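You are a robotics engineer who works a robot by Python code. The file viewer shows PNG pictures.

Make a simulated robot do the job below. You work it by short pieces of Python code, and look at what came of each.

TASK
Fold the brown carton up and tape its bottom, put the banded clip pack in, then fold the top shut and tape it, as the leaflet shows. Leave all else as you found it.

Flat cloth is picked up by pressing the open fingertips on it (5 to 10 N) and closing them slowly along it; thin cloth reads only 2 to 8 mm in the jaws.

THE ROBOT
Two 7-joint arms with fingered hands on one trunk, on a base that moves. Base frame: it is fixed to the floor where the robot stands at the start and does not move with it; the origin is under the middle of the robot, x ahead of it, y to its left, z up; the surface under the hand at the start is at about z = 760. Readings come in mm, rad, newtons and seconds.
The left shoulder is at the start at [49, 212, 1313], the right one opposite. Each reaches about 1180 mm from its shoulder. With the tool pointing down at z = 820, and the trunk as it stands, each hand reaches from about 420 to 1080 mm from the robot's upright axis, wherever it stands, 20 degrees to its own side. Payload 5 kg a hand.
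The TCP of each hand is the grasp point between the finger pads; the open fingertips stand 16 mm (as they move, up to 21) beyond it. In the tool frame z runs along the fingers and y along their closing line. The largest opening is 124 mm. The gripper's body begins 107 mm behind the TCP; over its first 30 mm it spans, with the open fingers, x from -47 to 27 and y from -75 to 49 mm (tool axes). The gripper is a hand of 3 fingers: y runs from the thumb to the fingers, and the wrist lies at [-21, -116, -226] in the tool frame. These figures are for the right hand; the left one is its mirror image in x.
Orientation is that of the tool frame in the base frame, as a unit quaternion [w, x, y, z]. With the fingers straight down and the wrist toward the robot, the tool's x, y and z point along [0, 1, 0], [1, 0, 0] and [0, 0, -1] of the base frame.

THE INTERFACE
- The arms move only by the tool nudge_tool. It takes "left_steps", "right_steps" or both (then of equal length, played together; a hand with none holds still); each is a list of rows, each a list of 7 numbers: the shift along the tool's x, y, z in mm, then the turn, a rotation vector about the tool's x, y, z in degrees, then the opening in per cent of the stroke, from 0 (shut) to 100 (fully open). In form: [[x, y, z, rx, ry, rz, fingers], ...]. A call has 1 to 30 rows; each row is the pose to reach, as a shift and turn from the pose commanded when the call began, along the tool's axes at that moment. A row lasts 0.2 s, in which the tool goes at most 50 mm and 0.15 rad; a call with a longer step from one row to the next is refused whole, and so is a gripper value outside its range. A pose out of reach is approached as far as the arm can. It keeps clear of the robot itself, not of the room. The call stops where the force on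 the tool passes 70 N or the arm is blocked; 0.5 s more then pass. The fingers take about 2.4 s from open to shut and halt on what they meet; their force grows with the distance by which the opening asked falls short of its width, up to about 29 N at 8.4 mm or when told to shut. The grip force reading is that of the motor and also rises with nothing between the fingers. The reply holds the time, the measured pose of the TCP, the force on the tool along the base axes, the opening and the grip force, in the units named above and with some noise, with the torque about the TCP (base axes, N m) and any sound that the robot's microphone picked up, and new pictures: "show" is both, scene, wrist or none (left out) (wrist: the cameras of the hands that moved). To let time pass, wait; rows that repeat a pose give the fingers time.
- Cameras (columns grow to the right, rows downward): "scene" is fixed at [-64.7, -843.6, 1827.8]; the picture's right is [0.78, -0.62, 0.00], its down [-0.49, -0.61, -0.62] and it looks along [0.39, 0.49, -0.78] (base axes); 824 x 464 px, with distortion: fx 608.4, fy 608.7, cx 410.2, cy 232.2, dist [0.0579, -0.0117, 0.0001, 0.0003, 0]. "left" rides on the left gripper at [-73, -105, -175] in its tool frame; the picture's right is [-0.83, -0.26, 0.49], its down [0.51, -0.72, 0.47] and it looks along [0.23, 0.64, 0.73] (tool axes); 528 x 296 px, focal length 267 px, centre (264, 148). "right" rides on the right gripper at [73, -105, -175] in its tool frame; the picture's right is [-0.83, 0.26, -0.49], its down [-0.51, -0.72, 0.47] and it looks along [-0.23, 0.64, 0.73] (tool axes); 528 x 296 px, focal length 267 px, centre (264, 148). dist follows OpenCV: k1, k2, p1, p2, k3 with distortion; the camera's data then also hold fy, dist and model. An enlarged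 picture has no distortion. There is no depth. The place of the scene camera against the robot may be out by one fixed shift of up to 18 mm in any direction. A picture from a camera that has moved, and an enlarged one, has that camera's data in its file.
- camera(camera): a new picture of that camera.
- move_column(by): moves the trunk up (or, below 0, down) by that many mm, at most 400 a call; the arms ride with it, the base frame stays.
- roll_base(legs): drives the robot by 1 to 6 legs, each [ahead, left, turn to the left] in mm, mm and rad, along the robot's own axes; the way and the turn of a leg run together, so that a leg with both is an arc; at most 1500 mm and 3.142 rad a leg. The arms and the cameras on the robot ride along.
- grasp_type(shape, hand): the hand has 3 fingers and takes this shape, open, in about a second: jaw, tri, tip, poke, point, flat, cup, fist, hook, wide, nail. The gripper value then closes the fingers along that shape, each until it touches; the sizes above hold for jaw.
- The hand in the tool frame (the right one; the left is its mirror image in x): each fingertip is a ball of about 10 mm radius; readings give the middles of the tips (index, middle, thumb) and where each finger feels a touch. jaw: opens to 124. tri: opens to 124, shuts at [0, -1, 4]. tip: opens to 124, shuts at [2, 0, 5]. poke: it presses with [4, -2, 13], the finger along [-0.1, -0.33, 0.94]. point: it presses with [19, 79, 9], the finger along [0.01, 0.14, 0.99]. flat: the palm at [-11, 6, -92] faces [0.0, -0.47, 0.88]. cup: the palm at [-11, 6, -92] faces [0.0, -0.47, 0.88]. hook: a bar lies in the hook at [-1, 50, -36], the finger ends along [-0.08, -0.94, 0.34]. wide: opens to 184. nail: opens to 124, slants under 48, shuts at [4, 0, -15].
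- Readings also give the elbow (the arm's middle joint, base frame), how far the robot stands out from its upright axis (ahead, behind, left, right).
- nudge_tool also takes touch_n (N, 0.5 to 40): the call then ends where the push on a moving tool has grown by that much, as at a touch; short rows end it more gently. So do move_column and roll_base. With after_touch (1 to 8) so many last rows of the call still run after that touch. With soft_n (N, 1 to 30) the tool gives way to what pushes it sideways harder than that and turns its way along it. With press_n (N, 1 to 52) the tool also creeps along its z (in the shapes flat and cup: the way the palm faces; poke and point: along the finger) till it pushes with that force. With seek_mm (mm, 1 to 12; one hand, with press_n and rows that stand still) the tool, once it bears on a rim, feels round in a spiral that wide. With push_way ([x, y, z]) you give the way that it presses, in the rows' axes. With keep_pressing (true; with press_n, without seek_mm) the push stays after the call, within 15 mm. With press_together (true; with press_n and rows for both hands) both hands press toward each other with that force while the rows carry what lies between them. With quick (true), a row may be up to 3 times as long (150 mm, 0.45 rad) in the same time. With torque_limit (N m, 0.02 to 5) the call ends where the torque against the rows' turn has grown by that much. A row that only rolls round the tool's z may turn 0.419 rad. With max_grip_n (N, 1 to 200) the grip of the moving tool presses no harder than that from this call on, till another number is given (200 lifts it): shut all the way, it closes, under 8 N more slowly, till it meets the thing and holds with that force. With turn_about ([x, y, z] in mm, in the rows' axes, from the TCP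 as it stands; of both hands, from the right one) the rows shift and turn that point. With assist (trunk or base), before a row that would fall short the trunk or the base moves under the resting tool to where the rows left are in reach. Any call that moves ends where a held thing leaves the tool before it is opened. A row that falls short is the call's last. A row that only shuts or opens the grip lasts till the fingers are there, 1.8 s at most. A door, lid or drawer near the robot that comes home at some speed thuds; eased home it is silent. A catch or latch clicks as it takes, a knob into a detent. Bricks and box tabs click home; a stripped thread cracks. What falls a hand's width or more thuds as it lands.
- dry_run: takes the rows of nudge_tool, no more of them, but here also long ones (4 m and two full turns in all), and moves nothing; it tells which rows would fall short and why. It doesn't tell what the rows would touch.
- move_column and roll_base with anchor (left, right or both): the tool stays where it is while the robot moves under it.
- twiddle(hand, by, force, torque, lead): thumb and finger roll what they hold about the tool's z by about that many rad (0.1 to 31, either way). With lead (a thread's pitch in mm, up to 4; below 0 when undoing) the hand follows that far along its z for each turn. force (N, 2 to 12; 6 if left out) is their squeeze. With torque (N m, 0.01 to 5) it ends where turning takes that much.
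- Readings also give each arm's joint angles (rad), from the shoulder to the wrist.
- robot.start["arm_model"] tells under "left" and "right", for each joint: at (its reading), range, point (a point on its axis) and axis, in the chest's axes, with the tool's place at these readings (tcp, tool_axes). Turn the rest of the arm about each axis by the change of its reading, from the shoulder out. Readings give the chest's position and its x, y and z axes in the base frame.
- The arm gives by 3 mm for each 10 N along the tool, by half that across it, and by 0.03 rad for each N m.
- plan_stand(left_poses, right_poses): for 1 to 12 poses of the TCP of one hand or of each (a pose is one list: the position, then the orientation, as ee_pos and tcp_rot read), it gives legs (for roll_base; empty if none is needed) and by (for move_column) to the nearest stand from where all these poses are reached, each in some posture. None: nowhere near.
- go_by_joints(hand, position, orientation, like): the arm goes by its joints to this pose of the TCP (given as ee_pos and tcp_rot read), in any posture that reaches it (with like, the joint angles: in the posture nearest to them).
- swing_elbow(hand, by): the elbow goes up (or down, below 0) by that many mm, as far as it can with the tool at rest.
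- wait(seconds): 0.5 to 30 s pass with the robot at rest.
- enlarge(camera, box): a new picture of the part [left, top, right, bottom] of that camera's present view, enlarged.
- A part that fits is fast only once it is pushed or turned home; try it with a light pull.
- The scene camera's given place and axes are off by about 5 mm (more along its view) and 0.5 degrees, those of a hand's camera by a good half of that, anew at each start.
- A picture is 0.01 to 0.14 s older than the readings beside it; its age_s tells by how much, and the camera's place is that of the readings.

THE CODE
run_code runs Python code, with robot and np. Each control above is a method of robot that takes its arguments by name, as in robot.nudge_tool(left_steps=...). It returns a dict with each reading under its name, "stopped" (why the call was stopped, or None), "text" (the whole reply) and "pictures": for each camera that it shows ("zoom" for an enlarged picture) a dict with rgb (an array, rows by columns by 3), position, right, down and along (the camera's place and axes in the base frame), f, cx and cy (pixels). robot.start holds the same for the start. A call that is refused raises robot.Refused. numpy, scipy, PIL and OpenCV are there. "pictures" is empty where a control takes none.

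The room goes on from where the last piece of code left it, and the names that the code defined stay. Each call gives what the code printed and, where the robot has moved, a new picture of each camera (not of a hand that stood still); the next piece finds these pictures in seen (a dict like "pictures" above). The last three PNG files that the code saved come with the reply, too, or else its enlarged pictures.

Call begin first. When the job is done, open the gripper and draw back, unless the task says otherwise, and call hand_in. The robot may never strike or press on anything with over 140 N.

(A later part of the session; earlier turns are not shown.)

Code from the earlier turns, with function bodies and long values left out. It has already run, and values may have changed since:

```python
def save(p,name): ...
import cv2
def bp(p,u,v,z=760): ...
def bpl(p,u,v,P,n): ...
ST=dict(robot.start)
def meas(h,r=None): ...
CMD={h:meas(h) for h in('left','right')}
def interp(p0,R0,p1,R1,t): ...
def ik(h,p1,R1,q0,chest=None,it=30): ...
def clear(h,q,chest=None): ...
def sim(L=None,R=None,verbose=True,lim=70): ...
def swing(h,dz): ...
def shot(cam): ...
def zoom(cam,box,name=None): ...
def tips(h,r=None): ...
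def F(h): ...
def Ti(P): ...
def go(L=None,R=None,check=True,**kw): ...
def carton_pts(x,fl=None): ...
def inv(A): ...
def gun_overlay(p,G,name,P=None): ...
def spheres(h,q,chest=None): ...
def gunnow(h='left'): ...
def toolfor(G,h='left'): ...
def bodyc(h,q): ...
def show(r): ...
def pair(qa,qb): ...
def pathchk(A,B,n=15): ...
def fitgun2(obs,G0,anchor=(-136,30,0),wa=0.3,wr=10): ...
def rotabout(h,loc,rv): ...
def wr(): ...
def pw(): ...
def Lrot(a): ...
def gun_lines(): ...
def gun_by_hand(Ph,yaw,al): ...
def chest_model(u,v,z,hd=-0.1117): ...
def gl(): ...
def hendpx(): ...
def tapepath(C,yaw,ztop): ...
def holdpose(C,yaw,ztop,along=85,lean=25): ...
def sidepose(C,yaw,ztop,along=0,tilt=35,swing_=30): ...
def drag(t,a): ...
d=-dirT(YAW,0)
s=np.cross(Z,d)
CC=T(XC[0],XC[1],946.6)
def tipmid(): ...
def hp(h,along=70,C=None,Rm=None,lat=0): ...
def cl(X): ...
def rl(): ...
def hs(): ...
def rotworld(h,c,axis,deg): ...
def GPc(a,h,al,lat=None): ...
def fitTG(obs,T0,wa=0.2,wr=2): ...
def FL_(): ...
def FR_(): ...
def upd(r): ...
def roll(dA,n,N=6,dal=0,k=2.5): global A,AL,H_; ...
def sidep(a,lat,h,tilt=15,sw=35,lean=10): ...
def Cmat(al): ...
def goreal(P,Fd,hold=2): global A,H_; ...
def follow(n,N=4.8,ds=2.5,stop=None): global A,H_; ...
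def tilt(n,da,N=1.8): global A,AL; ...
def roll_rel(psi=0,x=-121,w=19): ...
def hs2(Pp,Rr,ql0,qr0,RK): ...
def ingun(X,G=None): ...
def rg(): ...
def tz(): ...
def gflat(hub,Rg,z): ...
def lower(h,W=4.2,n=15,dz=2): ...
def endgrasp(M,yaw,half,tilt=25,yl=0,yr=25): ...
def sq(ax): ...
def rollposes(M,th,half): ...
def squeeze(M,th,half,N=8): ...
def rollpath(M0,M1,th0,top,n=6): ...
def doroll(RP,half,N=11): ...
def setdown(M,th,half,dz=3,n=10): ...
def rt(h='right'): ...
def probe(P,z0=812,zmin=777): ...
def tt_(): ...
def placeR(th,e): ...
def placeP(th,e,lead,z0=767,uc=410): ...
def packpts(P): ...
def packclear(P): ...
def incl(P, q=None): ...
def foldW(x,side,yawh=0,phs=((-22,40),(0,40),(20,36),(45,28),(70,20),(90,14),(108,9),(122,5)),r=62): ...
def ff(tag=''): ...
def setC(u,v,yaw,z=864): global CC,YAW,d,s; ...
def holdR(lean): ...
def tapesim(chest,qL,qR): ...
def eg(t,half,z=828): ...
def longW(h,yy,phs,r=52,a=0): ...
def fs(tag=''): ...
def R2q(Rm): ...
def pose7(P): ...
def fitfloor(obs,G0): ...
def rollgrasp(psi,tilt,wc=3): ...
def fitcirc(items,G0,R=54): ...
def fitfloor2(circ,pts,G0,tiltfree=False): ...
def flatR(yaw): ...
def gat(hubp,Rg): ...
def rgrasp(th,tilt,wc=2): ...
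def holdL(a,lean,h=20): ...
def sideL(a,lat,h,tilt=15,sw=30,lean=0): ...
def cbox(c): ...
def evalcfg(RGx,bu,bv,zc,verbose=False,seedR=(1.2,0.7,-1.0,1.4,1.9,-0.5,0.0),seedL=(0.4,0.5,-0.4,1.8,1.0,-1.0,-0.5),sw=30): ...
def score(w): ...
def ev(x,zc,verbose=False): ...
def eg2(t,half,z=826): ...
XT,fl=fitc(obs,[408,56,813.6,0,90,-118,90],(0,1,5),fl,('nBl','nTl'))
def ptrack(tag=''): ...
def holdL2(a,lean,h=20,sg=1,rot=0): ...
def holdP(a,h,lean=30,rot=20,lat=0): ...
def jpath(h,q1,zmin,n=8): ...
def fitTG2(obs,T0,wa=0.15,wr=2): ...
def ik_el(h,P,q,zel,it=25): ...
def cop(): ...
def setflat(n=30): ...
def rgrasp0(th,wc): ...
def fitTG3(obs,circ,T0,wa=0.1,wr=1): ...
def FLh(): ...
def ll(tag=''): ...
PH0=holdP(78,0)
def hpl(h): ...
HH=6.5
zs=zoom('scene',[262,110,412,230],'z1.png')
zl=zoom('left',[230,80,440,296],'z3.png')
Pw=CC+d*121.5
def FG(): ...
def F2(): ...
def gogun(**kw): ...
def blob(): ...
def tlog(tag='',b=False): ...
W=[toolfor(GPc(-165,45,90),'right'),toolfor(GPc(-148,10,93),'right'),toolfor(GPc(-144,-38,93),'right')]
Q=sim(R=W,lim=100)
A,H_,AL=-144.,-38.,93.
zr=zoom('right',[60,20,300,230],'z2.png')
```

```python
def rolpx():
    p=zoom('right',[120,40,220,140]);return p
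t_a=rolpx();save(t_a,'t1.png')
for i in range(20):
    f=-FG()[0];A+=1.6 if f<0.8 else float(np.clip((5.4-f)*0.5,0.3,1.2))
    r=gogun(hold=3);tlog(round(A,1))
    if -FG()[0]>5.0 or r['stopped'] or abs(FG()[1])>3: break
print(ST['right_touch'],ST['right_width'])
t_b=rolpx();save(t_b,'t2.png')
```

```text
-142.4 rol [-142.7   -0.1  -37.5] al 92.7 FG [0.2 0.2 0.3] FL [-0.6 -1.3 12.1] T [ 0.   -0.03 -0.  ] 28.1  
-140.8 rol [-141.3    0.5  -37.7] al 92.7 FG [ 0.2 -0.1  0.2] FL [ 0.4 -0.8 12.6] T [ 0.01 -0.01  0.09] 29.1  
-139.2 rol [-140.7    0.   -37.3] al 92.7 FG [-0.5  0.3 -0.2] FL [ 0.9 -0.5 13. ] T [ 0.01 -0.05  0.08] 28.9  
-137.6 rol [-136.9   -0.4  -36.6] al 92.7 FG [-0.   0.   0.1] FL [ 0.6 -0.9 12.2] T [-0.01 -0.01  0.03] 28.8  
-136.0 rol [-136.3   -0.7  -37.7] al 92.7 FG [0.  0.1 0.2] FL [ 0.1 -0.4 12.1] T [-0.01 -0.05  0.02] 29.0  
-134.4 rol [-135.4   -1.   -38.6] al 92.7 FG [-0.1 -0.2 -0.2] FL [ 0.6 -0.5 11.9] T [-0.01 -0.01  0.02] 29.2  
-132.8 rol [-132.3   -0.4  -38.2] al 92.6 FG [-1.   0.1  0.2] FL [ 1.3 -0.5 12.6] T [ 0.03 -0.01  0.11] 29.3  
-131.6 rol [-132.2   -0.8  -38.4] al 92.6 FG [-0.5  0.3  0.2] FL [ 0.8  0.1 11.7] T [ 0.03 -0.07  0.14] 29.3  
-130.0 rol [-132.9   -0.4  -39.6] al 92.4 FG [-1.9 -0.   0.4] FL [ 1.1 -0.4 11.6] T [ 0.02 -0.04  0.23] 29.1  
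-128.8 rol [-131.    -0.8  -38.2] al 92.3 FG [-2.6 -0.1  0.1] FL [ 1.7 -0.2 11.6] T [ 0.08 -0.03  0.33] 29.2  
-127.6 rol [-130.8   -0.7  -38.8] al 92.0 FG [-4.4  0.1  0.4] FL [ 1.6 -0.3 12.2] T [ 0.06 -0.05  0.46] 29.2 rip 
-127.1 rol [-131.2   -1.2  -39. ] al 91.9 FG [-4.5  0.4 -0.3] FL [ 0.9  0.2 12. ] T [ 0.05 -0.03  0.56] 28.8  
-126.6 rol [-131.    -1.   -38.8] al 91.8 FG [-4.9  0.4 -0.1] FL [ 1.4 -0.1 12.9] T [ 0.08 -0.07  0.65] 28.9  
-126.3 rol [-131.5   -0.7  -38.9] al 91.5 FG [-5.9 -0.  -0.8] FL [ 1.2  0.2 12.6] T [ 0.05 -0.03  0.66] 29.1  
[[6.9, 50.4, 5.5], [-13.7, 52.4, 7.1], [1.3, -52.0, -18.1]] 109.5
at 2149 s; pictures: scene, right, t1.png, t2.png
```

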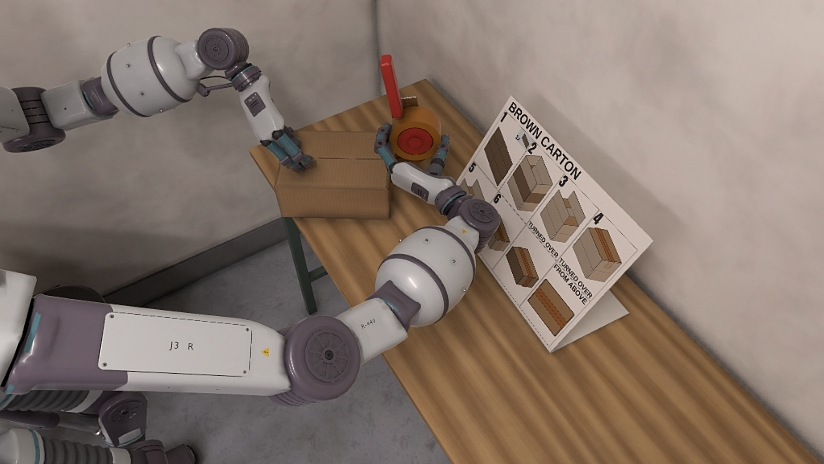

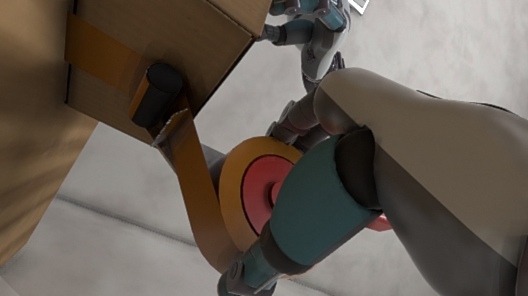

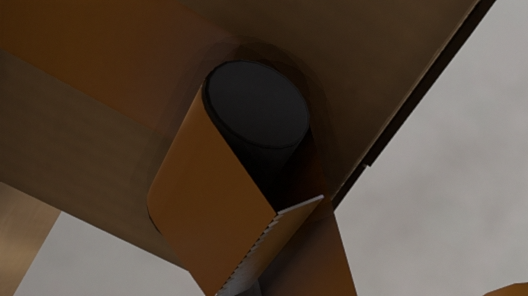

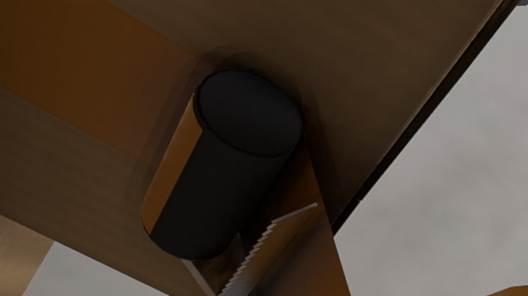

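```python
def Cm(al):
    a=np.radians(al);b=np.array([np.cos(a),np.sin(a)]);u_=np.array([-np.sin(a),np.cos(a)]);return 1.1*np.outer(u_,u_)+0.35*np.outer(b,b)
def trace(n,ds,lo,hi,N=5.3,dal=0,stop=None,snap=12,gain=0.6):
    global A,H_,AL
    for i in range(n):
        f=F2();m=np.linalg.norm(f);ph=np.degrees(np.arctan2(f[0],f[1])) if m>1.5 else trace.ph
        ph=float(np.clip(ph,lo,hi))
        for k in(-90,0,90):
            if abs(ph-k)<snap and lo<=k<=hi: ph=k
        trace.ph=ph;nn=np.array([np.sin(np.radians(ph)),np.cos(np.radians(ph))]);t=np.array([nn[1],-nn[0]])
        dv=t*ds+nn*np.clip((f@nn-N)*(nn@Cm(AL)@nn)*gain,-1.2,1.8);A+=dv[0];H_+=dv[1];AL+=dal
        r=gogun(v=4);tlog((round(A,1),round(H_,1),round(AL),round(ph)))
        if r['stopped'] or np.linalg.norm(F2())>11 or abs(FG()[1])>4 or ST['right_grip_force']<24: print('abort');return False
        if stop and stop(): break
    return True
trace.ph=-90
ok=trace(14,3,-90,-90,stop=lambda:H_>-6)
if ok: ok=trace(22,2,-90,0,stop=lambda:A>-112)
```

```text
(np.float64(-126.7), np.float64(-35.0), 93, -90) rol [-131.8   -0.6  -35.4] al 91.7 FG [-5.3  0.1 -0.2] FL [ 1.3 -0.3 12.8] T [ 0.09 -0.05  0.61] 28.6  
(np.float64(-126.7), np.float64(-32.0), 93, -90) rol [-131.8    0.3  -32.7] al 91.6 FG [-5.2  0.   0.2] FL [ 1.8  0.4 12.3] T [ 0.07 -0.04  0.59] 28.9  
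(np.float64(-126.7), np.float64(-29.0), 93, -90) rol [-131.8   -0.5  -30.3] al 91.8 FG [-4.8 -0.1 -0.7] FL [ 1.4  0.6 12.2] T [ 0.06 -0.05  0.55] 29.1  
(np.float64(-126.3), np.float64(-26.0), 93, -90) rol [-130.4    0.4  -26.9] al 91.7 FG [-5.6 -0.4 -0.1] FL [ 1.6  0.1 12. ] T [ 0.08 -0.06  0.58] 28.9  
(np.float64(-126.5), np.float64(-23.0), 93, -90) rol [-131.4   -0.5  -24.8] al 91.7 FG [-5.3 -0.   0.1] FL [ 1.6  0.9 12.3] T [ 0.09 -0.04  0.65] 29.0  
(np.float64(-126.5), np.float64(-20.0), 93, -90) rol [-130.1   -0.6  -21.7] al 91.7 FG [-5.5 -0.1 -0.1] FL [ 1.4  0.7 12.2] T [ 0.09 -0.03  0.64] 28.8 rip 
(np.float64(-126.6), np.float64(-17.0), 93, -90) rol [-130.5   -1.2  -17.2] al 91.7 FG [-5.3 -0.1 -0.5] FL [ 1.1 -0.  12.4] T [ 0.09 -0.07  0.63] 29.0  
(np.float64(-126.6), np.float64(-14.0), 93, -90) rol [-131.3    1.   -15. ] al 91.7 FG [-5.6 -0.2 -0.7] FL [ 1.4  0.6 12. ] T [ 0.08 -0.06  0.65] 28.7  
(np.float64(-126.8), np.float64(-11.0), 93, -90) rol [-132.3    1.3  -12.3] al 91.6 FG [-4.5  0.3 -0.2] FL [ 1.6  0.3 12.7] T [ 0.05 -0.07  0.54] 29.1  
(np.float64(-126.3), np.float64(-8.0), 93, -90) rol [-131.3    0.6   -8.7] al 91.8 FG [-5.2  0.1  0. ] FL [ 1.6  0.8 12.7] T [ 0.08 -0.05  0.67] 29.0  
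(np.float64(-126.2), np.float64(-5.0), 93, -90) rol [-131.1    1.1   -6.1] al 91.7 FG [-5.4  0.4  0.3] FL [ 1.9 -0.  12.1] T [ 0.06 -0.06  0.58] 28.9  
(np.float64(-126.3), np.float64(-3.0), 93, -90) rol [-130.1    1.    -2.9] al 92.0 FG [-4.9  0.2  1.2] FL [ 1.2  0.1 12.6] T [ 0.09 -0.    0.53] 29.2  
(np.float64(-125.6), np.float64(-1.1), 93, -77) rol [-129.5   -1.1    0.6] al 92.1 FG [-4.1  0.2  2.8] FL [ 1.1 -0.4 11.8] T [ 0.06 -0.02  0.29] 29.2 rip 
(np.float64(-124.3), np.float64(0.5), 93, -56) rol [-126.8    0.4    1.5] al 92.3 FG [-2.7 -0.2  3.3] FL [ 0.5 -0.2 12.2] T [0.08 0.02 0.21] 29.0  
(np.float64(-122.6), np.float64(1.4), 93, -39) rol [-124.7    1.5    3.3] al 92.4 FG [-2.5  0.3  4. ] FL [ 0.4 -0.  12. ] T [0.06 0.03 0.19] 28.8  
(np.float64(-120.8), np.float64(2.3), 93, -32) rol [-123.5   -0.2    3.9] al 92.3 FG [-3.5 -0.   3.1] FL [ 0.7  0.4 12.4] T [0.05 0.02 0.3 ] 28.4  
(np.float64(-119.2), np.float64(3.6), 93, -49) rol [-122.    -0.3    4.1] al 92.2 FG [-4.4  0.   1.9] FL [ 0.8 -0.1 12.6] T [ 0.01 -0.02  0.36] 28.9  
(np.float64(-118.2), np.float64(5.3), 93, -67) rol [-121.2   -0.2    5.6] al 92.2 FG [-3.3 -0.1  3.2] FL [ 0.3  0.5 11.5] T [-0.   -0.02  0.25] 29.2  
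(np.float64(-116.6), np.float64(6.6), 93, -46) rol [-117.4   -1.6    8.9] al 92.7 FG [-2.   0.3  4.6] FL [-0.3  0.5 11.4] T [0.03 0.01 0.04] 29.5  
(np.float64(-114.7), np.float64(7.3), 93, -24) rol [-112.9   -1.5    8. ] al 92.9 FG [ 0.  -0.3  3. ] FL [ 1.7  0.3 11.2] T [ 0.01 -0.01 -0.07] 28.9  
(np.float64(-112.7), np.float64(6.8), 93, 0) rol [-112.9   -1.5    9.5] al 92.9 FG [-0.5 -0.2  3.4] FL [ 0.9 -0.3 10.8] T [-0.    0.04 -0.15] 28.9  
(np.float64(-110.7), np.float64(6.4), 93, 0) rol [-112.5   -0.5    8. ] al 92.9 FG [-0.2 -0.   4.4] FL [ 1.2  0.2 10.9] T [ 0.02  0.02 -0.1 ] 29.0
at 2166 s; pictures: scene, right
```

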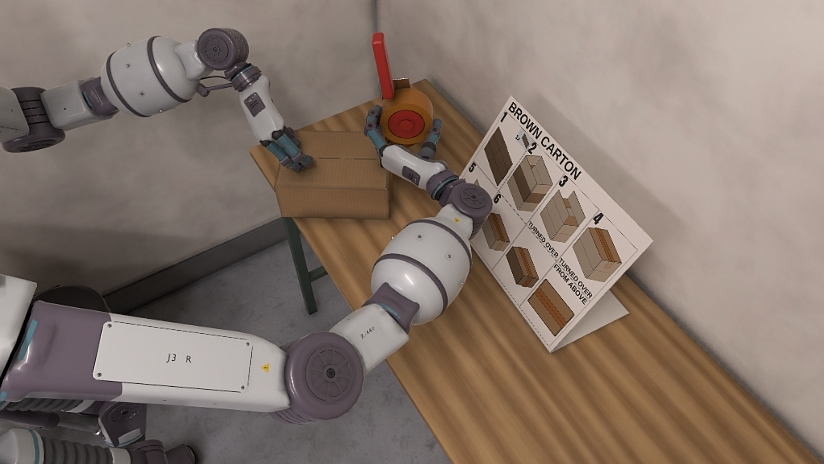

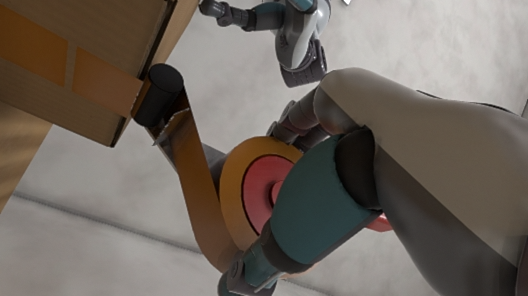

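```python
zr=zoom('right',[0,0,220,160],'z2.png')
pr=shot('right');Pw=CC-d*121.5
print([cl(bpl(pr,*x,Pw,d)).tolist() for x in((68,40),(65,85),(77,47),(73,88),(142,78),(128,115))])
```

```text
[[-121.5, 19.4, -47.9], [-121.5, -26.5, -47.6], [-121.5, 17.6, -42.8], [-121.5, -25.5, -42.4], [-121.5, 21.6, -3.5], [-121.5, -25.8, -2.6]]
at 2166 s; pictures: z2.png
```

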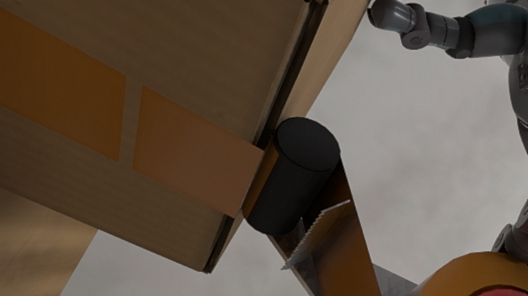

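```python
trace.ph=0
ok=trace(3,2.5,0,0,dal=-1,gain=1.0)
if ok: ok=trace(12,5,0,0,dal=-0.5,gain=0.9)
pr=shot('right');zr=zoom('right',[20,0,280,200],'z2.png');zs=zoom('scene',[262,90,442,230],'z1.png')
```

```text
(np.float64(-108.2), np.float64(6.1), 92, 0) rol [-107.2   -1.     7.8] al 92.3 FG [-0.5 -0.2  5.6] FL [ 0.7  0.9 10.8] T [ 0.01  0.09 -0.19] 28.7  
(np.float64(-105.7), np.float64(6.2), 91, 0) rol [-106.    -1.4    8.2] al 91.3 FG [-0.7 -0.1  4.2] FL [-0.2  1.  11.4] T [ 0.02  0.09 -0.08] 28.8  
(np.float64(-103.2), np.float64(5.8), 90, 0) rol [-104.1   -1.1    8.4] al 90.2 FG [-0.7  0.4  4.9] FL [-0.1  0.2 11.1] T [-0.01 -0.02 -0.07] 29.0  
(np.float64(-98.2), np.float64(5.7), 90, 0) rol [-97.   -0.8   8.1] al 89.7 FG [-0.4  0.3  5.7] FL [ 0.8 -0.8 11.2] T [-0.01  0.06 -0.12] 28.7 rip 
(np.float64(-93.2), np.float64(5.8), 89, 0) rol [-91.4  -1.4   8. ] al 89.5 FG [-0.6 -0.2  6.1] FL [-0.3 -0.1 11.4] T [ 0.01  0.01 -0.13] 28.8  
(np.float64(-88.2), np.float64(6.1), 88, 0) rol [-86.9   0.1   7.2] al 88.8 FG [-0.1 -0.7  2.8] FL [ 0.5  0.3 11. ] T [ 0.05  0.04 -0.05] 28.8  
(np.float64(-83.2), np.float64(5.2), 88, 0) rol [-82.8   0.    7.1] al 88.3 FG [-0.8 -0.4  5.8] FL [ 0.   0.4 10.4] T [ 0.03  0.04 -0.1 ] 29.3  
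(np.float64(-78.2), np.float64(5.4), 88, 0) rol [-77.   -0.3   6.8] al 87.8 FG [-0.7  0.1  6.1] FL [ 0.5  0.4 10.6] T [ 0.    0.01 -0.11] 29.2 rip 
(np.float64(-73.2), np.float64(5.7), 87, 0) rol [-71.1  -0.5   6.8] al 87.4 FG [-0.3 -0.4  5.8] FL [ 0.5  0.5 11.8] T [-0.01  0.03 -0.13] 29.5  
(np.float64(-68.2), np.float64(5.8), 86, 0) rol [-66.7   0.2   6.9] al 86.9 FG [-0.5  0.1  6.2] FL [ 0.2  0.6 10.8] T [ 0.04  0.04 -0.14] 29.0  
(np.float64(-63.2), np.float64(6.1), 86, 0) rol [-61.6  -1.    7.3] al 86.0 FG [-0.8  0.1  6.1] FL [ 0.3  0.3 10.4] T [ 0.01 -0.01 -0.1 ] 29.0  
(np.float64(-58.2), np.float64(6.4), 86, 0) rol [-58.4   0.2   7.5] al 85.5 FG [-0.  -0.1  3. ] FL [ 0.7  0.2 11. ] T [-0.02  0.03 -0.05] 28.9  
(np.float64(-53.2), np.float64(5.6), 85, 0) rol [-51.4  -1.1   9.2] al 85.0 FG [-0.5 -0.5  4.4] FL [ 0.6  0.3 11. ] T [ 0.01  0.04 -0.09] 29.0 rip 
(np.float64(-48.2), np.float64(5.3), 84, 0) rol [-46.9  -0.8   7. ] al 84.7 FG [-0.8  0.1  6. ] FL [ 0.2  0.4 10.8] T [ 0.01  0.06 -0.08] 29.7  
(np.float64(-43.2), np.float64(5.5), 84, 0) rol [-41.5  -1.1   8. ] al 84.4 FG [-0.1 -0.2  5.6] FL [ 0.8  0.1 10.8] T [ 0.04  0.03 -0.1 ] 28.6
at 2182 s; pictures: scene, right, z2.png, z1.png
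```

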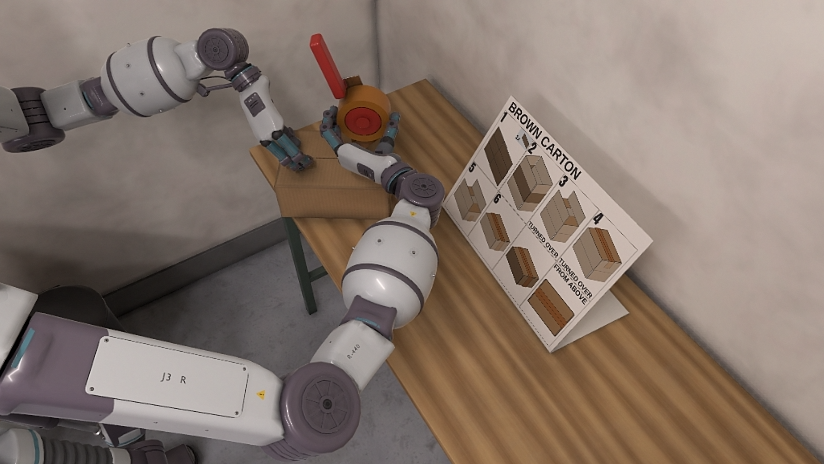

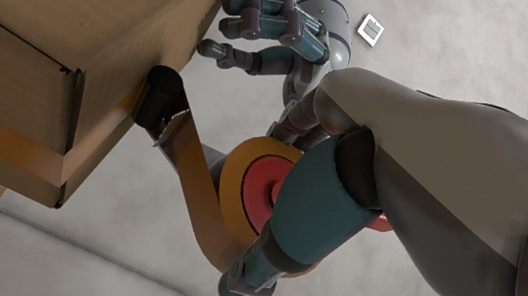

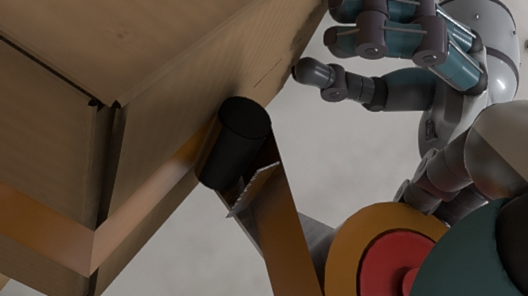

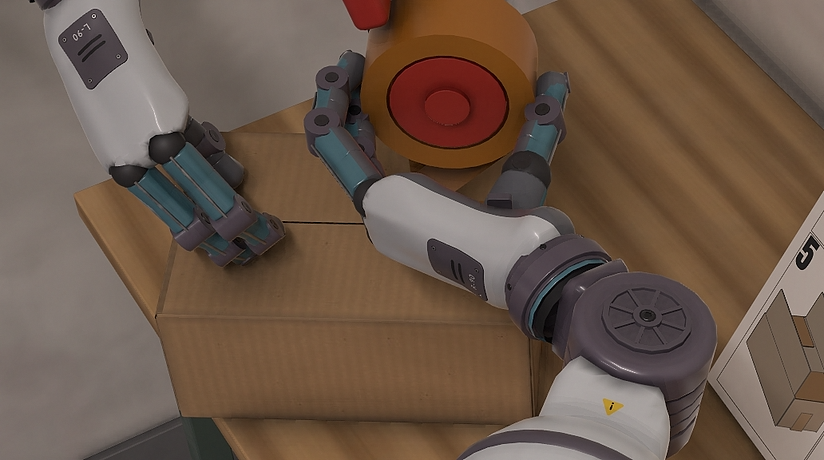

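```python
def pairx():
    P=meas('right');sp=spheres('right',ST['right_joint angles'])+[('fj',P[0]+P[1]@np.array(x),14) for x in([10,80,-35],[-14,80,-35],[10,70,-75],[-14,70,-75],[0,-82,-40])]
    Pl=meas('left');sl=spheres('left',ST['left_joint angles'])+[('fj',Pl[0]+Pl[1]@np.array(x),14) for x in([-10,55,-35],[30,55,-35],[40,50,-60],[0,-55,-40])]
    return min((round(np.linalg.norm(c1-c2)-r1-r2),n1,n2) for n1,c1,r1 in sl for n2,c2,r2 in sp)
print(pairx())
ok=trace(8,5,0,0,N=6.2,dal=0.3,gain=0.5,stop=lambda:pairx()[0]<28)
print(pairx())
```

```text
(27, 'fj', 'fj')
(np.float64(-38.2), np.float64(5.4), 84, 0) rol [-37.   -0.5   7.6] al 84.3 FG [-0.3 -0.2  6.2] FL [ 0.6 -0.1 11.3] T [ 0.03  0.04 -0.06] 29.0  
(22, 'fj', 'fj')
at 2183 s; pictures: scene, right
```

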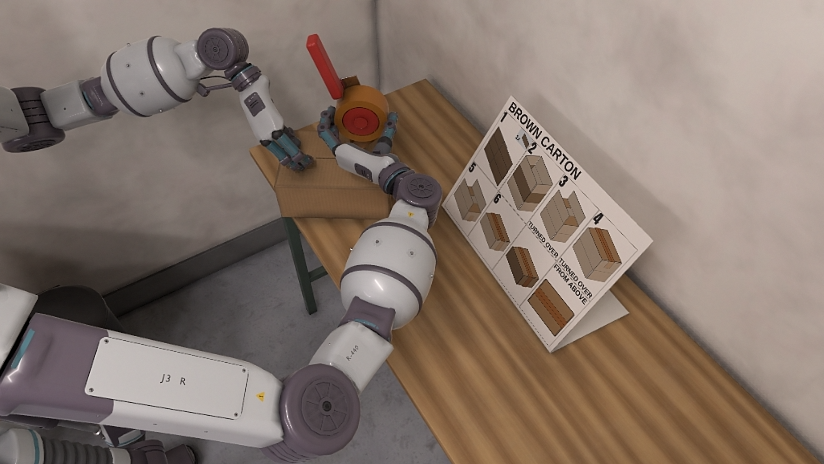

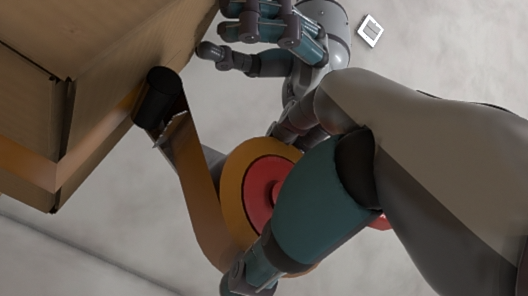

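```python
ok=trace(7,2,0,0,N=6.2,dal=2,gain=0.5);print(pairx())
if ok: ok=trace(6,5,0,0,N=6.2,gain=0.5,stop=lambda:pairx()[0]<22)
print(pairx(),clear('right',ST['right_joint angles'])['leaf'],ST['right_joint angles'])
```

```text
(np.float64(-36.2), np.float64(5.4), 86, 0) rol [-34.7  -0.6   7.5] al 86.2 FG [-1.  -0.1  5.9] FL [ 0.5 -0.2 11.6] T [-0.02  0.03 -0.05] 29.4 rip 
(np.float64(-34.2), np.float64(5.4), 88, 0) rol [-33.6  -0.2   7.2] al 88.1 FG [-0.2 -0.2  6.3] FL [ 0.7  0.6 10.4] T [ 0.    0.08 -0.11] 29.0  
(np.float64(-32.2), np.float64(5.4), 90, 0) rol [-31.1  -0.2   7.8] al 90.3 FG [-0.6  0.7  5.4] FL [ 0.7  0.7 11. ] T [ 0.    0.01 -0.08] 29.0  
(np.float64(-30.2), np.float64(5.2), 92, 0) rol [-29.5  -1.2   7.8] al 92.7 FG [-0.4 -0.2  5.6] FL [ 0.3  0.3 10.7] T [-0.01  0.04 -0.14] 29.3  
(np.float64(-28.2), np.float64(5.1), 94, 0) rol [-27.1  -0.3   8.4] al 94.6 FG [-0.7 -0.   6.6] FL [-0.1 -0.7 10.9] T [-0.03  0.   -0.26] 28.7  
(np.float64(-26.2), np.float64(5.2), 96, 0) rol [-25.8  -0.8   8.4] al 96.6 FG [-0.8  0.5  7.3] FL [ 0.1 -0.3 11. ] T [-0.01 -0.01 -0.29] 28.7  
(np.float64(-24.2), np.float64(5.4), 98, 0) rol [-23.1  -1.6   9. ] al 98.8 FG [-1.   0.   6.9] FL [ 0.5 -0.5 10.6] T [-0.04  0.02 -0.27] 28.6  
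(38, 'fj', 'fj')
(np.float64(-19.2), np.float64(5.5), 98, 0) rol [-17.5  -0.2   7.4] al 98.7 FG [-0.9 -0.6  7.3] FL [ 0.4 -0.1 11.2] T [-0.01  0.02 -0.33] 28.7  
(np.float64(-14.2), np.float64(5.7), 98, 0) rol [-13.5  -0.6   7.9] al 98.7 FG [-0.4  0.   5.4] FL [ 0.6  0.8 10.6] T [ 0.02  0.02 -0.28] 28.7 rip 
(np.float64(-9.2), np.float64(5.6), 98, 0) rol [-7.1 -0.5  7.7] al 98.7 FG [-0.3 -0.1  5.5] FL [ 0.   0.1 10. ] T [ 0.03  0.05 -0.27] 29.3  
(np.float64(-4.2), np.float64(5.4), 98, 0) rol [-2.9 -1.8  8.7] al 98.6 FG [-0.5  0.   5. ] FL [ 0.5  0.6 11.7] T [-0.02  0.   -0.2 ] 29.2  
(19, 'fj', 'fj') (np.float64(152.5499154559986), 'cam') [1.079, 0.44, -1.021, 1.309, -0.391, 0.967, -0.124]
at 2194 s; pictures: scene, right
```

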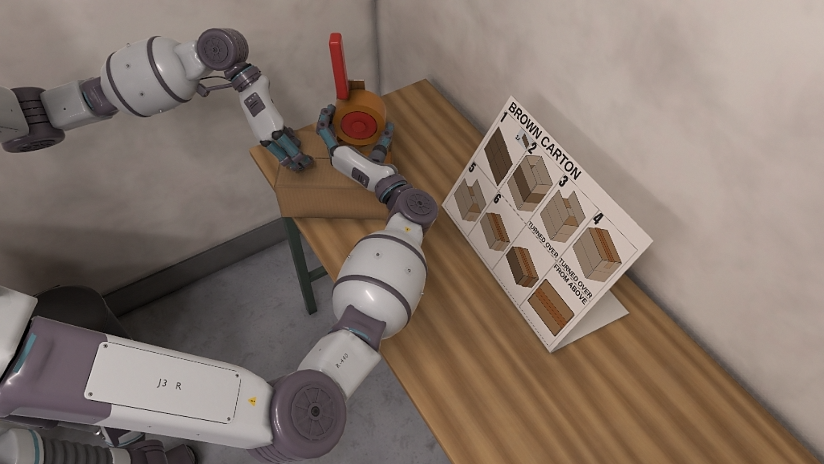

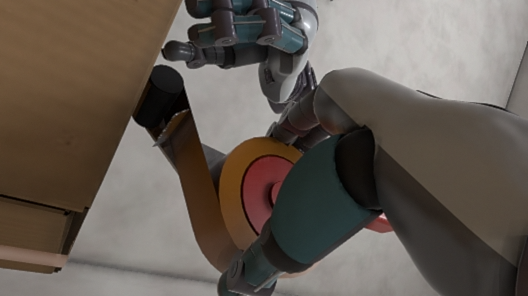

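```python
for HH in (9,12,15,19,26):
    r=go(L=hpl(HH),v=3,hold=2,quiet=True);print(HH,FLh().round(1),FG().round(1),ST.get('heard'),r['stopped'])
Pside=sideL(45,-150,110,28,30)
P1=(hpl(70)[0]+d*35-s*20,PH0[1],20);P2=(hpl(95)[0]+d*25-s*110,interp(*PH0,*Pside,.6)[1],0)
Q=sim(L=[P1,P2,(*Pside,0)],lim=120);print(min(pair(q,ST['right_joint angles']) for q in Q['left']))
r=go(L=P1,v=10,hold=2,quiet=True);tlog()
zl=shot('left');zs=zoom('scene',[262,90,442,230],'z1.png')
```

```text
9 [0.3 0.3 7.9] [-0.7  0.1  5.8] None None
12 [-1.2 -0.1  3.2] [-0.   0.4  5.8] None None
15 [ 0.4  0.2 -0.1] [-0.4  0.1  6. ] None None
19 [-0.   0.1 -0.1] [-0.8  0.4  6.6] None None
26 [ 0.2 -0.  -0.1] [-0.3 -0.1  6.4] None None
left rows 10 err 0.0 q [ 1.07  0.61 -0.29  1.13  1.82 -1.75 -1.41] elbow [  85.  366. 1049.] {'wallL': (90, 'elbow', 2)}
(49, 'tip', 'roller')
 rol [-3.8 -0.8  7.5] al 98.8 FG [-0.5  0.4  6.8] FL [0.3 0.1 0.2] T [-0.01  0.01 -0.3 ] 29.2
at 2201 s; pictures: scene, left, z1.png
```

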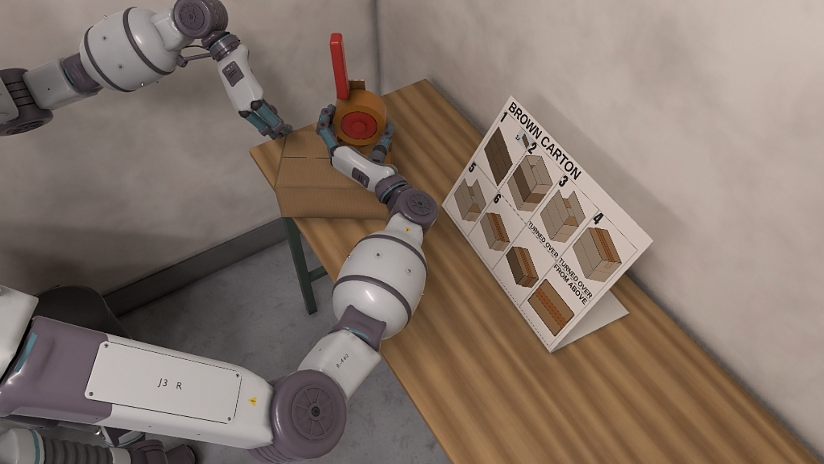

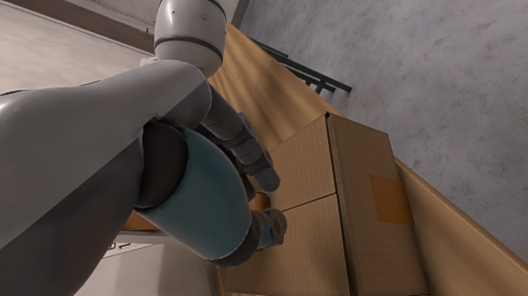

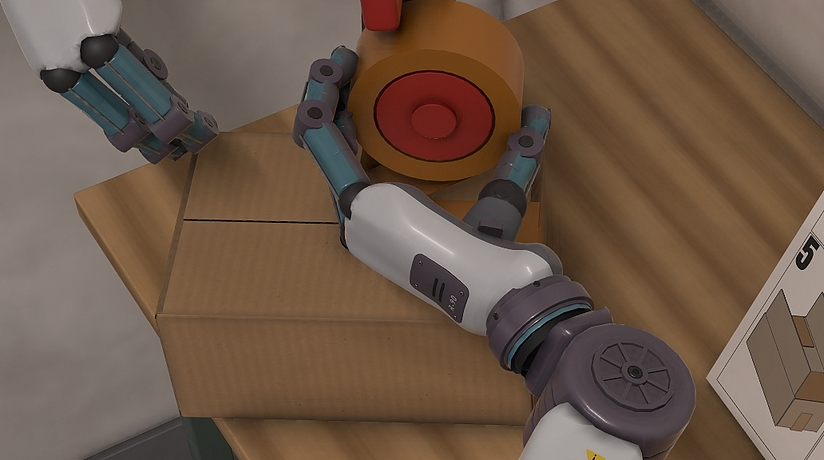

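```python
r=go(L=[P2,(*Pside,0)],v=20,w=0.08,hold=2,quiet=True);print(clear('left',ST['left_joint angles'])['wallL'],ST['left_joint angles'])
print('seam',[cl(bp(zs,*x,866.5)).tolist() for x in((185,220),(336,224))],'tape far',[cl(bp(zs,*x,866.5)).tolist() for x in((540,203),(537,244))])
ok=trace(12,5,0,0,N=6.2,dal=-2.8,gain=0.5)
pl=shot('left');print(pairx(),ST['right_joint angles'],ST['right_touch'])
```

```text
(np.float64(121.8554087333647), 'fore') [1.059, 0.614, -0.276, 1.141, 1.819, -1.745, -1.405]
seam [[115.1, 1.9, 2.5], [13.3, 2.7, 2.5]] tape far [[-122.7, -21.3, 2.5], [-122.5, 17.6, 2.5]]
(np.float64(0.8), np.float64(5.5), 96, 0) rol [ 1.6 -1.1  7.6] al 96.2 FG [ 0.  -0.1  5.5] FL [ 0.4 -0.   0.3] T [-0.    0.05 -0.25] 28.5  
(np.float64(5.8), np.float64(5.3), 93, 0) rol [ 5.1 -0.5  5.8] al 93.0 FG [-0.5 -0.5  6.8] FL [ 0.2 -0.   0.1] T [ 0.02  0.05 -0.27] 29.0 rip 
(np.float64(10.8), np.float64(5.4), 90, 0) rol [10.  -0.3  6.1] al 90.0 FG [-0.9 -0.   7.6] FL [-0.3 -0.3 -0.2] T [ 0.    0.   -0.17] 29.0  
(np.float64(15.8), np.float64(5.7), 87, 0) rol [14.9 -0.7  6.6] al 87.1 FG [-1.  -0.1  7. ] FL [ 0.1 -0.1  0.3] T [ 0.05  0.   -0.15] 29.1  
(np.float64(20.8), np.float64(5.8), 84, 0) rol [20.9 -0.5  6.9] al 84.4 FG [-0.4 -0.4  5.9] FL [ 0.  -0.3  0.1] T [ 0.04  0.01 -0.09] 29.0  
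(np.float64(25.8), np.float64(5.8), 82, 0) rol [25.9 -1.6  6.4] al 81.4 FG [ 0.1 -0.1  4.6] FL [-0.5  0.1 -0.2] T [ 0.    0.07 -0.06] 28.9 rip 
(np.float64(30.8), np.float64(5.5), 79, 0) rol [30.9 -0.8  5.5] al 78.9 FG [-0.3 -0.3  6.8] FL [-0.3  0.3 -0.3] T [0.   0.02 0.04] 29.2  
(np.float64(35.8), np.float64(5.6), 76, 0) rol [35.4 -0.3  6.2] al 75.8 FG [-0.6  0.   5.8] FL [ 0.2  0.3 -0.3] T [-0.   -0.01  0.07] 28.6  
(np.float64(40.8), np.float64(5.5), 73, 0) rol [40.7 -1.7  5.4] al 73.1 FG [-0.3  0.2  4.6] FL [-0.1 -0.5 -0.2] T [-0.02  0.01  0.09] 29.2 rip 
(np.float64(45.8), np.float64(5.2), 70, 0) rol [45.7 -0.7  7.2] al 70.2 FG [ 0.  -0.6  4.9] FL [-0.1 -0.   0.2] T [0.03 0.05 0.08] 29.1  
(np.float64(50.8), np.float64(4.9), 68, 0) rol [50.1 -3.1  5.2] al 67.0 FG [-0.1  0.2  5.3] FL [ 0.2  0.1 -0.3] T [ 0.01 -0.06  0.14] 28.8  
(np.float64(55.8), np.float64(4.7), 65, 0) rol [55.   0.1  5.4] al 64.2 FG [-0.3  0.   5.2] FL [0.2 0.2 0. ] T [ 0.05 -0.    0.18] 28.7  
(52, 'fj', 'roll') [1.201, 0.557, -1.274, 1.735, -0.841, 0.553, -0.127] [[5.4, 51.2, 5.6], [-14.9, 53.4, 7.1], [1.4, -51.2, -14.9]]
at 2217 s; pictures: scene, right, left
```

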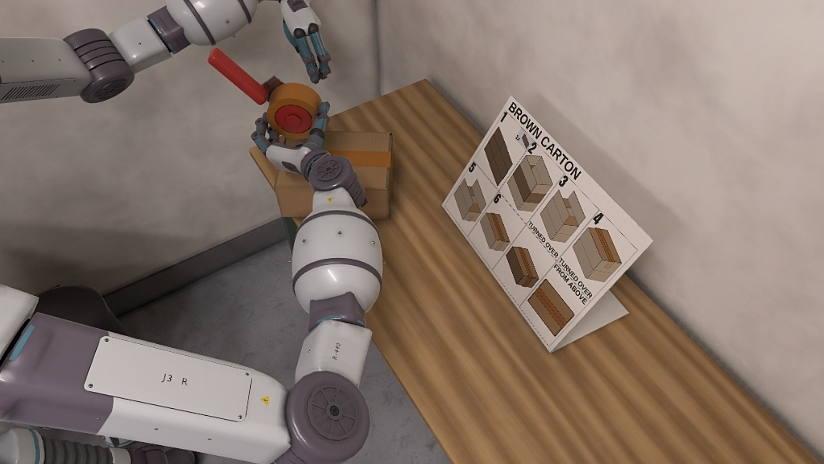

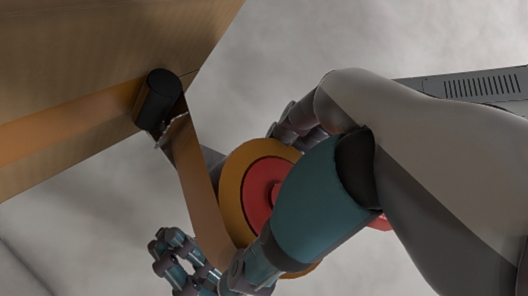

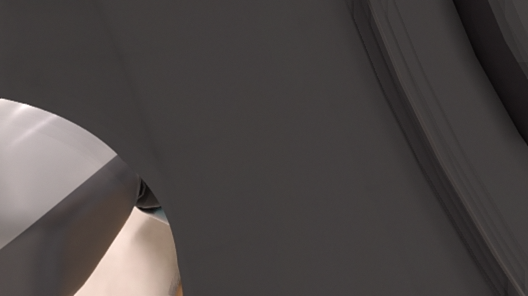

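```python
zs=zoom('scene',[320,115,410,200],'z1.png')
q=np.array(ST['right_joint angles'])
for a_,al_ in((80,50),(108,35),(128,35),(132,35),(132,58)):
    hh=5 if a_<120 else(-10 if a_<130 else -62)
    q,er=ik('right',*toolfor(GPc(a_,hh,al_),'right'),q);print(a_,al_,q.round(2),pair(ST['left_joint angles'],q),round(bodyc('right',q)))
ok=trace(10,5,0,0,N=6.0,dal=-2.8,gain=0.45,stop=lambda:pairx()[0]<20)
print(pairx(),ST['right_joint angles'],ST['right_touch'])
```

```text
80 50 [ 1.39  0.57 -1.54  1.87 -1.13  0.32  0.04] (88, 'tip', 'roll') 269
108 35 [ 1.77  0.43 -2.03  1.99 -0.17 -0.14 -0.89] (39, 'elbow', 'handle') 270
128 35 [ 1.73  0.41 -2.03  1.99 -0.19 -0.18 -0.9 ] (26, 'elbow', 'handle') 260
132 35 [ 1.62  0.4  -2.01  1.92 -0.25 -0.16 -0.93] (46, 'elbow', 'handle') 253
132 58 [ 1.42  0.51 -1.76  1.8  -0.18  0.22 -0.81] (87, 'elbow', 'handle') 262
(np.float64(60.8), np.float64(4.5), 62, 0) rol [58.7 -0.9  5.6] al 61.5 FG [-0.1 -0.   5.1] FL [0.2 0.3 0.1] T [0.03 0.01 0.19] 29.0  
(np.float64(65.8), np.float64(4.3), 59, 0) rol [64.3 -1.6  4.1] al 58.6 FG [-0.1  0.2  6. ] FL [ 0.  -0.1 -0.1] T [-0.01  0.    0.23] 28.8 rip 
(np.float64(70.8), np.float64(4.3), 56, 0) rol [69.3 -0.4  5.7] al 56.0 FG [-0.7  0.4  4.8] FL [-0.1  0.2 -0.1] T [0.07 0.03 0.25] 29.3  
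(np.float64(75.8), np.float64(4.0), 54, 0) rol [74.4 -2.   4.7] al 53.0 FG [-0.3  0.3  4.4] FL [-0.   0.2 -0.1] T [ 0.   -0.01  0.21] 28.8  
(np.float64(80.8), np.float64(3.5), 51, 0) rol [80.4 -1.8  4.8] al 50.4 FG [-0.1 -0.   4. ] FL [-0.2 -0.  -0.3] T [ 0.02 -0.03  0.26] 28.4 rip 
(np.float64(85.8), np.float64(2.9), 48, 0) rol [84.1 -1.7  3.8] al 47.1 FG [-0.3  0.   6.4] FL [-0.  -0.1  0.4] T [0.   0.02 0.39] 28.8  
(np.float64(90.8), np.float64(3.1), 45, 0) rol [88.3 -0.2  3.2] al 44.2 FG [-0.1 -0.4  5.4] FL [0.2 0.2 0.2] T [ 0.02 -0.01  0.41] 29.1  
(np.float64(95.8), np.float64(2.9), 42, 0) rol [93.6 -1.2  3.3] al 41.4 FG [0.3 0.6 5.9] FL [ 0.   0.7 -0.1] T [0.04 0.   0.35] 29.0  
(np.float64(100.8), np.float64(2.8), 40, 0) rol [99.3 -2.6  2.8] al 39.0 FG [0.4 0.1 4.1] FL [ 0.3 -0.1 -0.2] T [-0.06 -0.02  0.31] 28.9 rip 
(np.float64(105.8), np.float64(2.1), 37, 0) rol [103.7  -0.6   2.7] al 36.2 FG [0.1 0.3 3.8] FL [-0.3  0.5  0.2] T [0.03 0.02 0.39] 29.2  
(43, 'elbow', 'handle') [1.962, 0.311, -2.267, 1.97, -1.093, -0.288, 0.199] [[7.0, 50.4, -14.7], [-15.2, 53.0, 7.4], [0.0, -50.8, -14.1]]
at 2229 s; pictures: scene, right, z1.png
```

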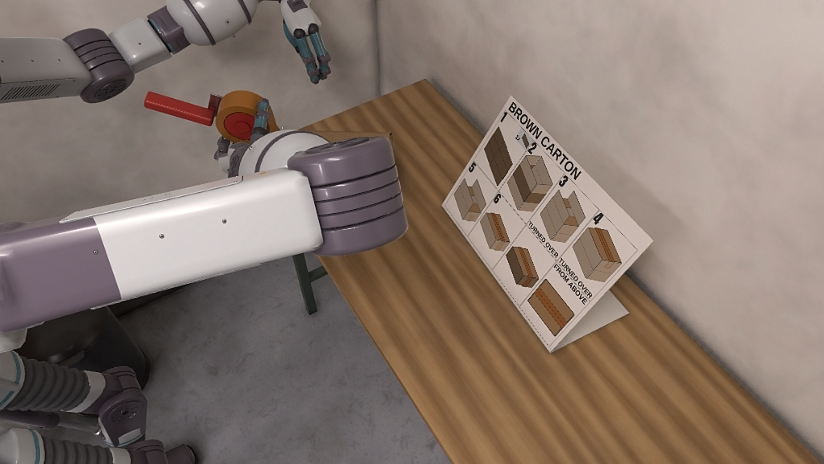

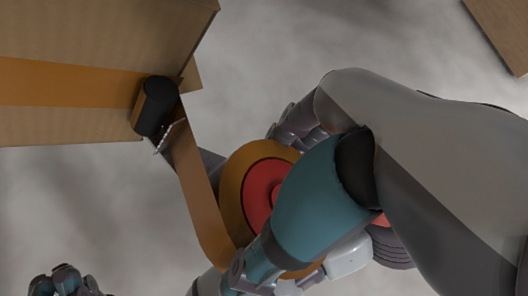

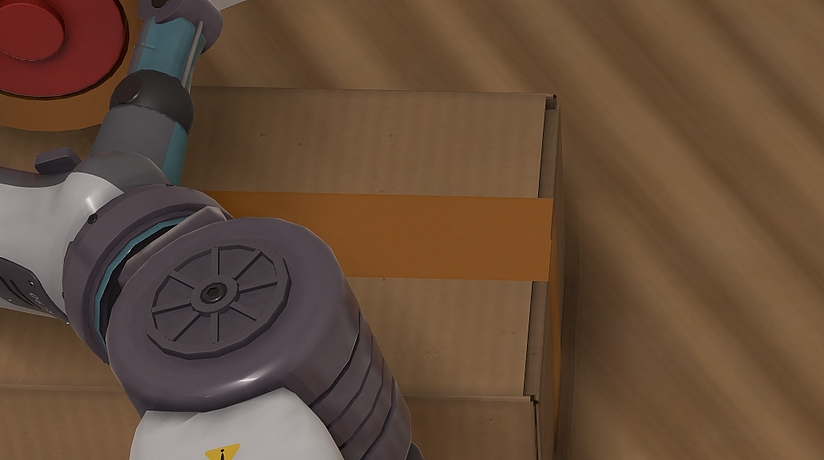

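```python
q=np.array(ST['right_joint angles']);qRs=[q]
for a_,hh,al_ in((128,0,36),(133,-20,36),(133,-62,36),(133,-62,60)):
    q,er=ik('right',*toolfor(GPc(a_,hh,al_),'right'),q);qRs.append(q)
print(Ti(ST['left_elbow']).round())
for a2,tl,sw in((40,15,30),(40,20,10),(30,10,0),(40,10,20),(20,15,30)):
    for zel in (1050,1100,1150):
        P=sideL(a2,-58,20,tl,sw);ql_,er=ik_el('left',P,np.array(ST['left_joint angles']),zel)
        print((a2,tl,sw,zel),ql_.round(2),round(er),'wall',round(clear('left',ql_)['wallL'][0]),min(pair(ql_,x) for x in qRs))
```

```text
[  43.  374. 1049.]
(40, 15, 30, 1050) [ 1.    0.73 -0.63  1.4   1.79 -1.42 -1.32] 0 wall 109 (44, 'tip', 'roller')
(40, 15, 30, 1100) [ 1.13  0.83 -0.89  1.4   1.96 -1.28 -1.36] 0 wall 80 (44, 'tip', 'roller')
(40, 15, 30, 1150) [ 1.31  0.9  -1.19  1.4   2.14 -1.16 -1.44] 0 wall 61 (44, 'tip', 'roller')
(40, 20, 10, 1050) [ 1.1   0.6  -0.63  1.16  1.83 -1.76 -1.61] 0 wall 161 (7, 'elbow', 'handle')
(40, 20, 10, 1100) [ 1.23  0.7  -0.94  1.16  2.05 -1.62 -1.67] 0 wall 126 (42, 'tip', 'roller')
(40, 20, 10, 1150) [ 1.39  0.76 -1.26  1.16  2.26 -1.5  -1.75] 0 wall 108 (42, 'tip', 'roller')
(30, 10, 0, 1050) [ 1.14  0.53 -0.61  1.17  1.61 -1.89 -1.68] 0 wall 191 (-27, 'elbow', 'handle')
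(30, 10, 0, 1100) [ 1.27  0.63 -0.92  1.17  1.83 -1.73 -1.71] 0 wall 153 (30, 'elbow', 'handle')
(30, 10, 0, 1150) [ 1.4   0.7  -1.2   1.17  2.02 -1.61 -1.76] 0 wall 132 (50, 'tip', 'roller')
(40, 10, 20, 1050) [ 1.06  0.67 -0.64  1.36  1.7  -1.59 -1.41] 0 wall 133 (40, 'fore', 'handle')
(40, 10, 20, 1100) [ 1.19  0.77 -0.91  1.36  1.88 -1.44 -1.44] 0 wall 100 (43, 'tip', 'roller')
(40, 10, 20, 1150) [ 1.35  0.83 -1.19  1.36  2.05 -1.31 -1.49] 0 wall 81 (43, 'tip', 'roller')
(20, 15, 30, 1050) [ 1.04  0.7  -0.65  1.36  1.78 -1.42 -1.33] 0 wall 123 (45, 'fore', 'handle')
(20, 15, 30, 1100) [ 1.17  0.79 -0.91  1.36  1.96 -1.29 -1.37] 0 wall 93 (62, 'tip', 'roller')
(20, 15, 30, 1150) [ 1.34  0.86 -1.21  1.36  2.15 -1.16 -1.44] 0 wall 74 (62, 'tip', 'roller')
at 2229 s; pictures: none, as the robot has not moved
```

```python
c=CMD['left'];swing('left',45);CMD['left']=c
def SL(h,lat=-57): return sideL(38,lat,h,15,28)
W=[SL(85,-90),SL(45)]
Q=sim(L=W,lim=120);print(min(pair(q,ST['right_joint angles']) for q in Q['left']))
r=go(L=W[0],v=12,w=0.06,quiet=True);print(Ti(ST['left_elbow']).round(),pairx())
r=go(L=W[1],v=10,w=0.06,hold=1,quiet=True);print(Ti(ST['left_elbow']).round(),pairx())
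dz=1095-ST['left_elbow'][2]
if abs(dz)>12: c=CMD['left'];swing('left',float(dz));CMD['left']=c
print(pairx(),clear('left',ST['left_joint angles'])['wallL'])
HS=28
while HS>8:
    r=go(L=SL(HS),v=4,hold=2,quiet=True);print(HS,cl(tips('left'))[:,2],FLh().round(1),FG().round(1))
    if FLh()[2]>11 or r['stopped']: break
    HS-=3 if FLh()[2]<1.5 else 1.2
```

```text
left elbow [81.7, 409.8, 1089.7] [1.138, 0.749, -0.571, 1.141, 2.051, -1.595, -1.463] None
left rows 6 err 0.3 q [ 1.07  0.76 -0.69  1.41  1.85 -1.43 -1.32] elbow [  61.  415. 1069.] {'wallL': (97, 'elbow', 2)}
(54, 'tip', 'roller')
[  27.  426. 1090.] (76, 'tip', 'gplate')
[  11.  419. 1069.] (53, 'tip', 'roller')
left elbow [64.1, 429.5, 1087.9] [1.119, 0.808, -0.801, 1.421, 1.925, -1.363, -1.34] None
(53, 'tip', 'roller') (np.float64(85.80947259886563), 'elbow')
28 [24.6 26.6 25.5] [-0.1 -0.  -0.3] [0.1 0.  3.2]
25 [23.7 25.7 24.6] [ 0.   0.  -0.4] [0.2 0.1 3.4]
22 [19.6 21.6 20.5] [ 0.1 -0.3  0.1] [-0.   0.1  3.6]
19 [14.8 16.8 15.7] [-0.2  0.4 -0.4] [ 0.7 -0.4  3.2]
16 [12.8 14.8 13.8] [ 0.3 -0.1  2.4] [-0.1  0.1  2.9]
14.8 [12.7 14.7 13.8] [-0.5 -1.4  4.7] [ 0.2 -0.1  3.4]
13.600000000000001 [12.6 14.6 13.7] [ 0.5 -2.2  7.2] [-0.6  0.3  2.9]
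12.400000000000002 [12.5 14.5 13.6] [ 2.  -2.   8.6] [-0.4  0.1  3. ]
11.200000000000003 [12.4 14.4 13.5] [ 3.  -2.   9.8] [-0.3 -0.3  2.8]
10.000000000000004 [12.  14.1 14.3] [ 2.1 -1.3 11.9] [-0.6  0.2  2.9]
at 2242 s; pictures: scene, left
```

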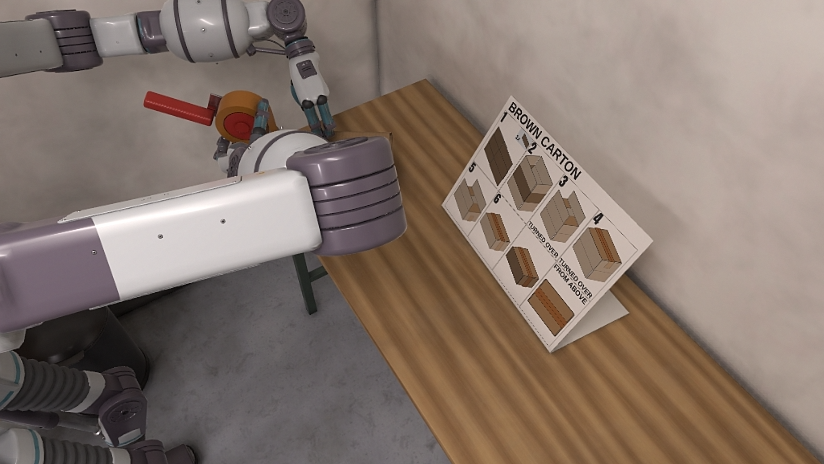

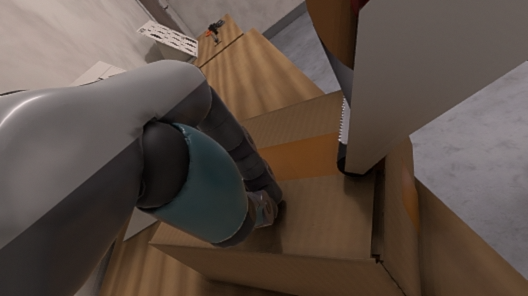

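```python
HS-=1;r=go(L=SL(HS),v=2,hold=1,quiet=True)
zl=zoom('left',[300,70,460,260],'z3.png');zr=zoom('right',[100,50,240,180],'z2.png')
G=gunnow('right');gun_overlay(zr,G,'o2.png');gun_overlay(zl,G,'o1.png')
```

```text
at 2243 s; pictures: scene, z2.png, o2.png, o1.png
```

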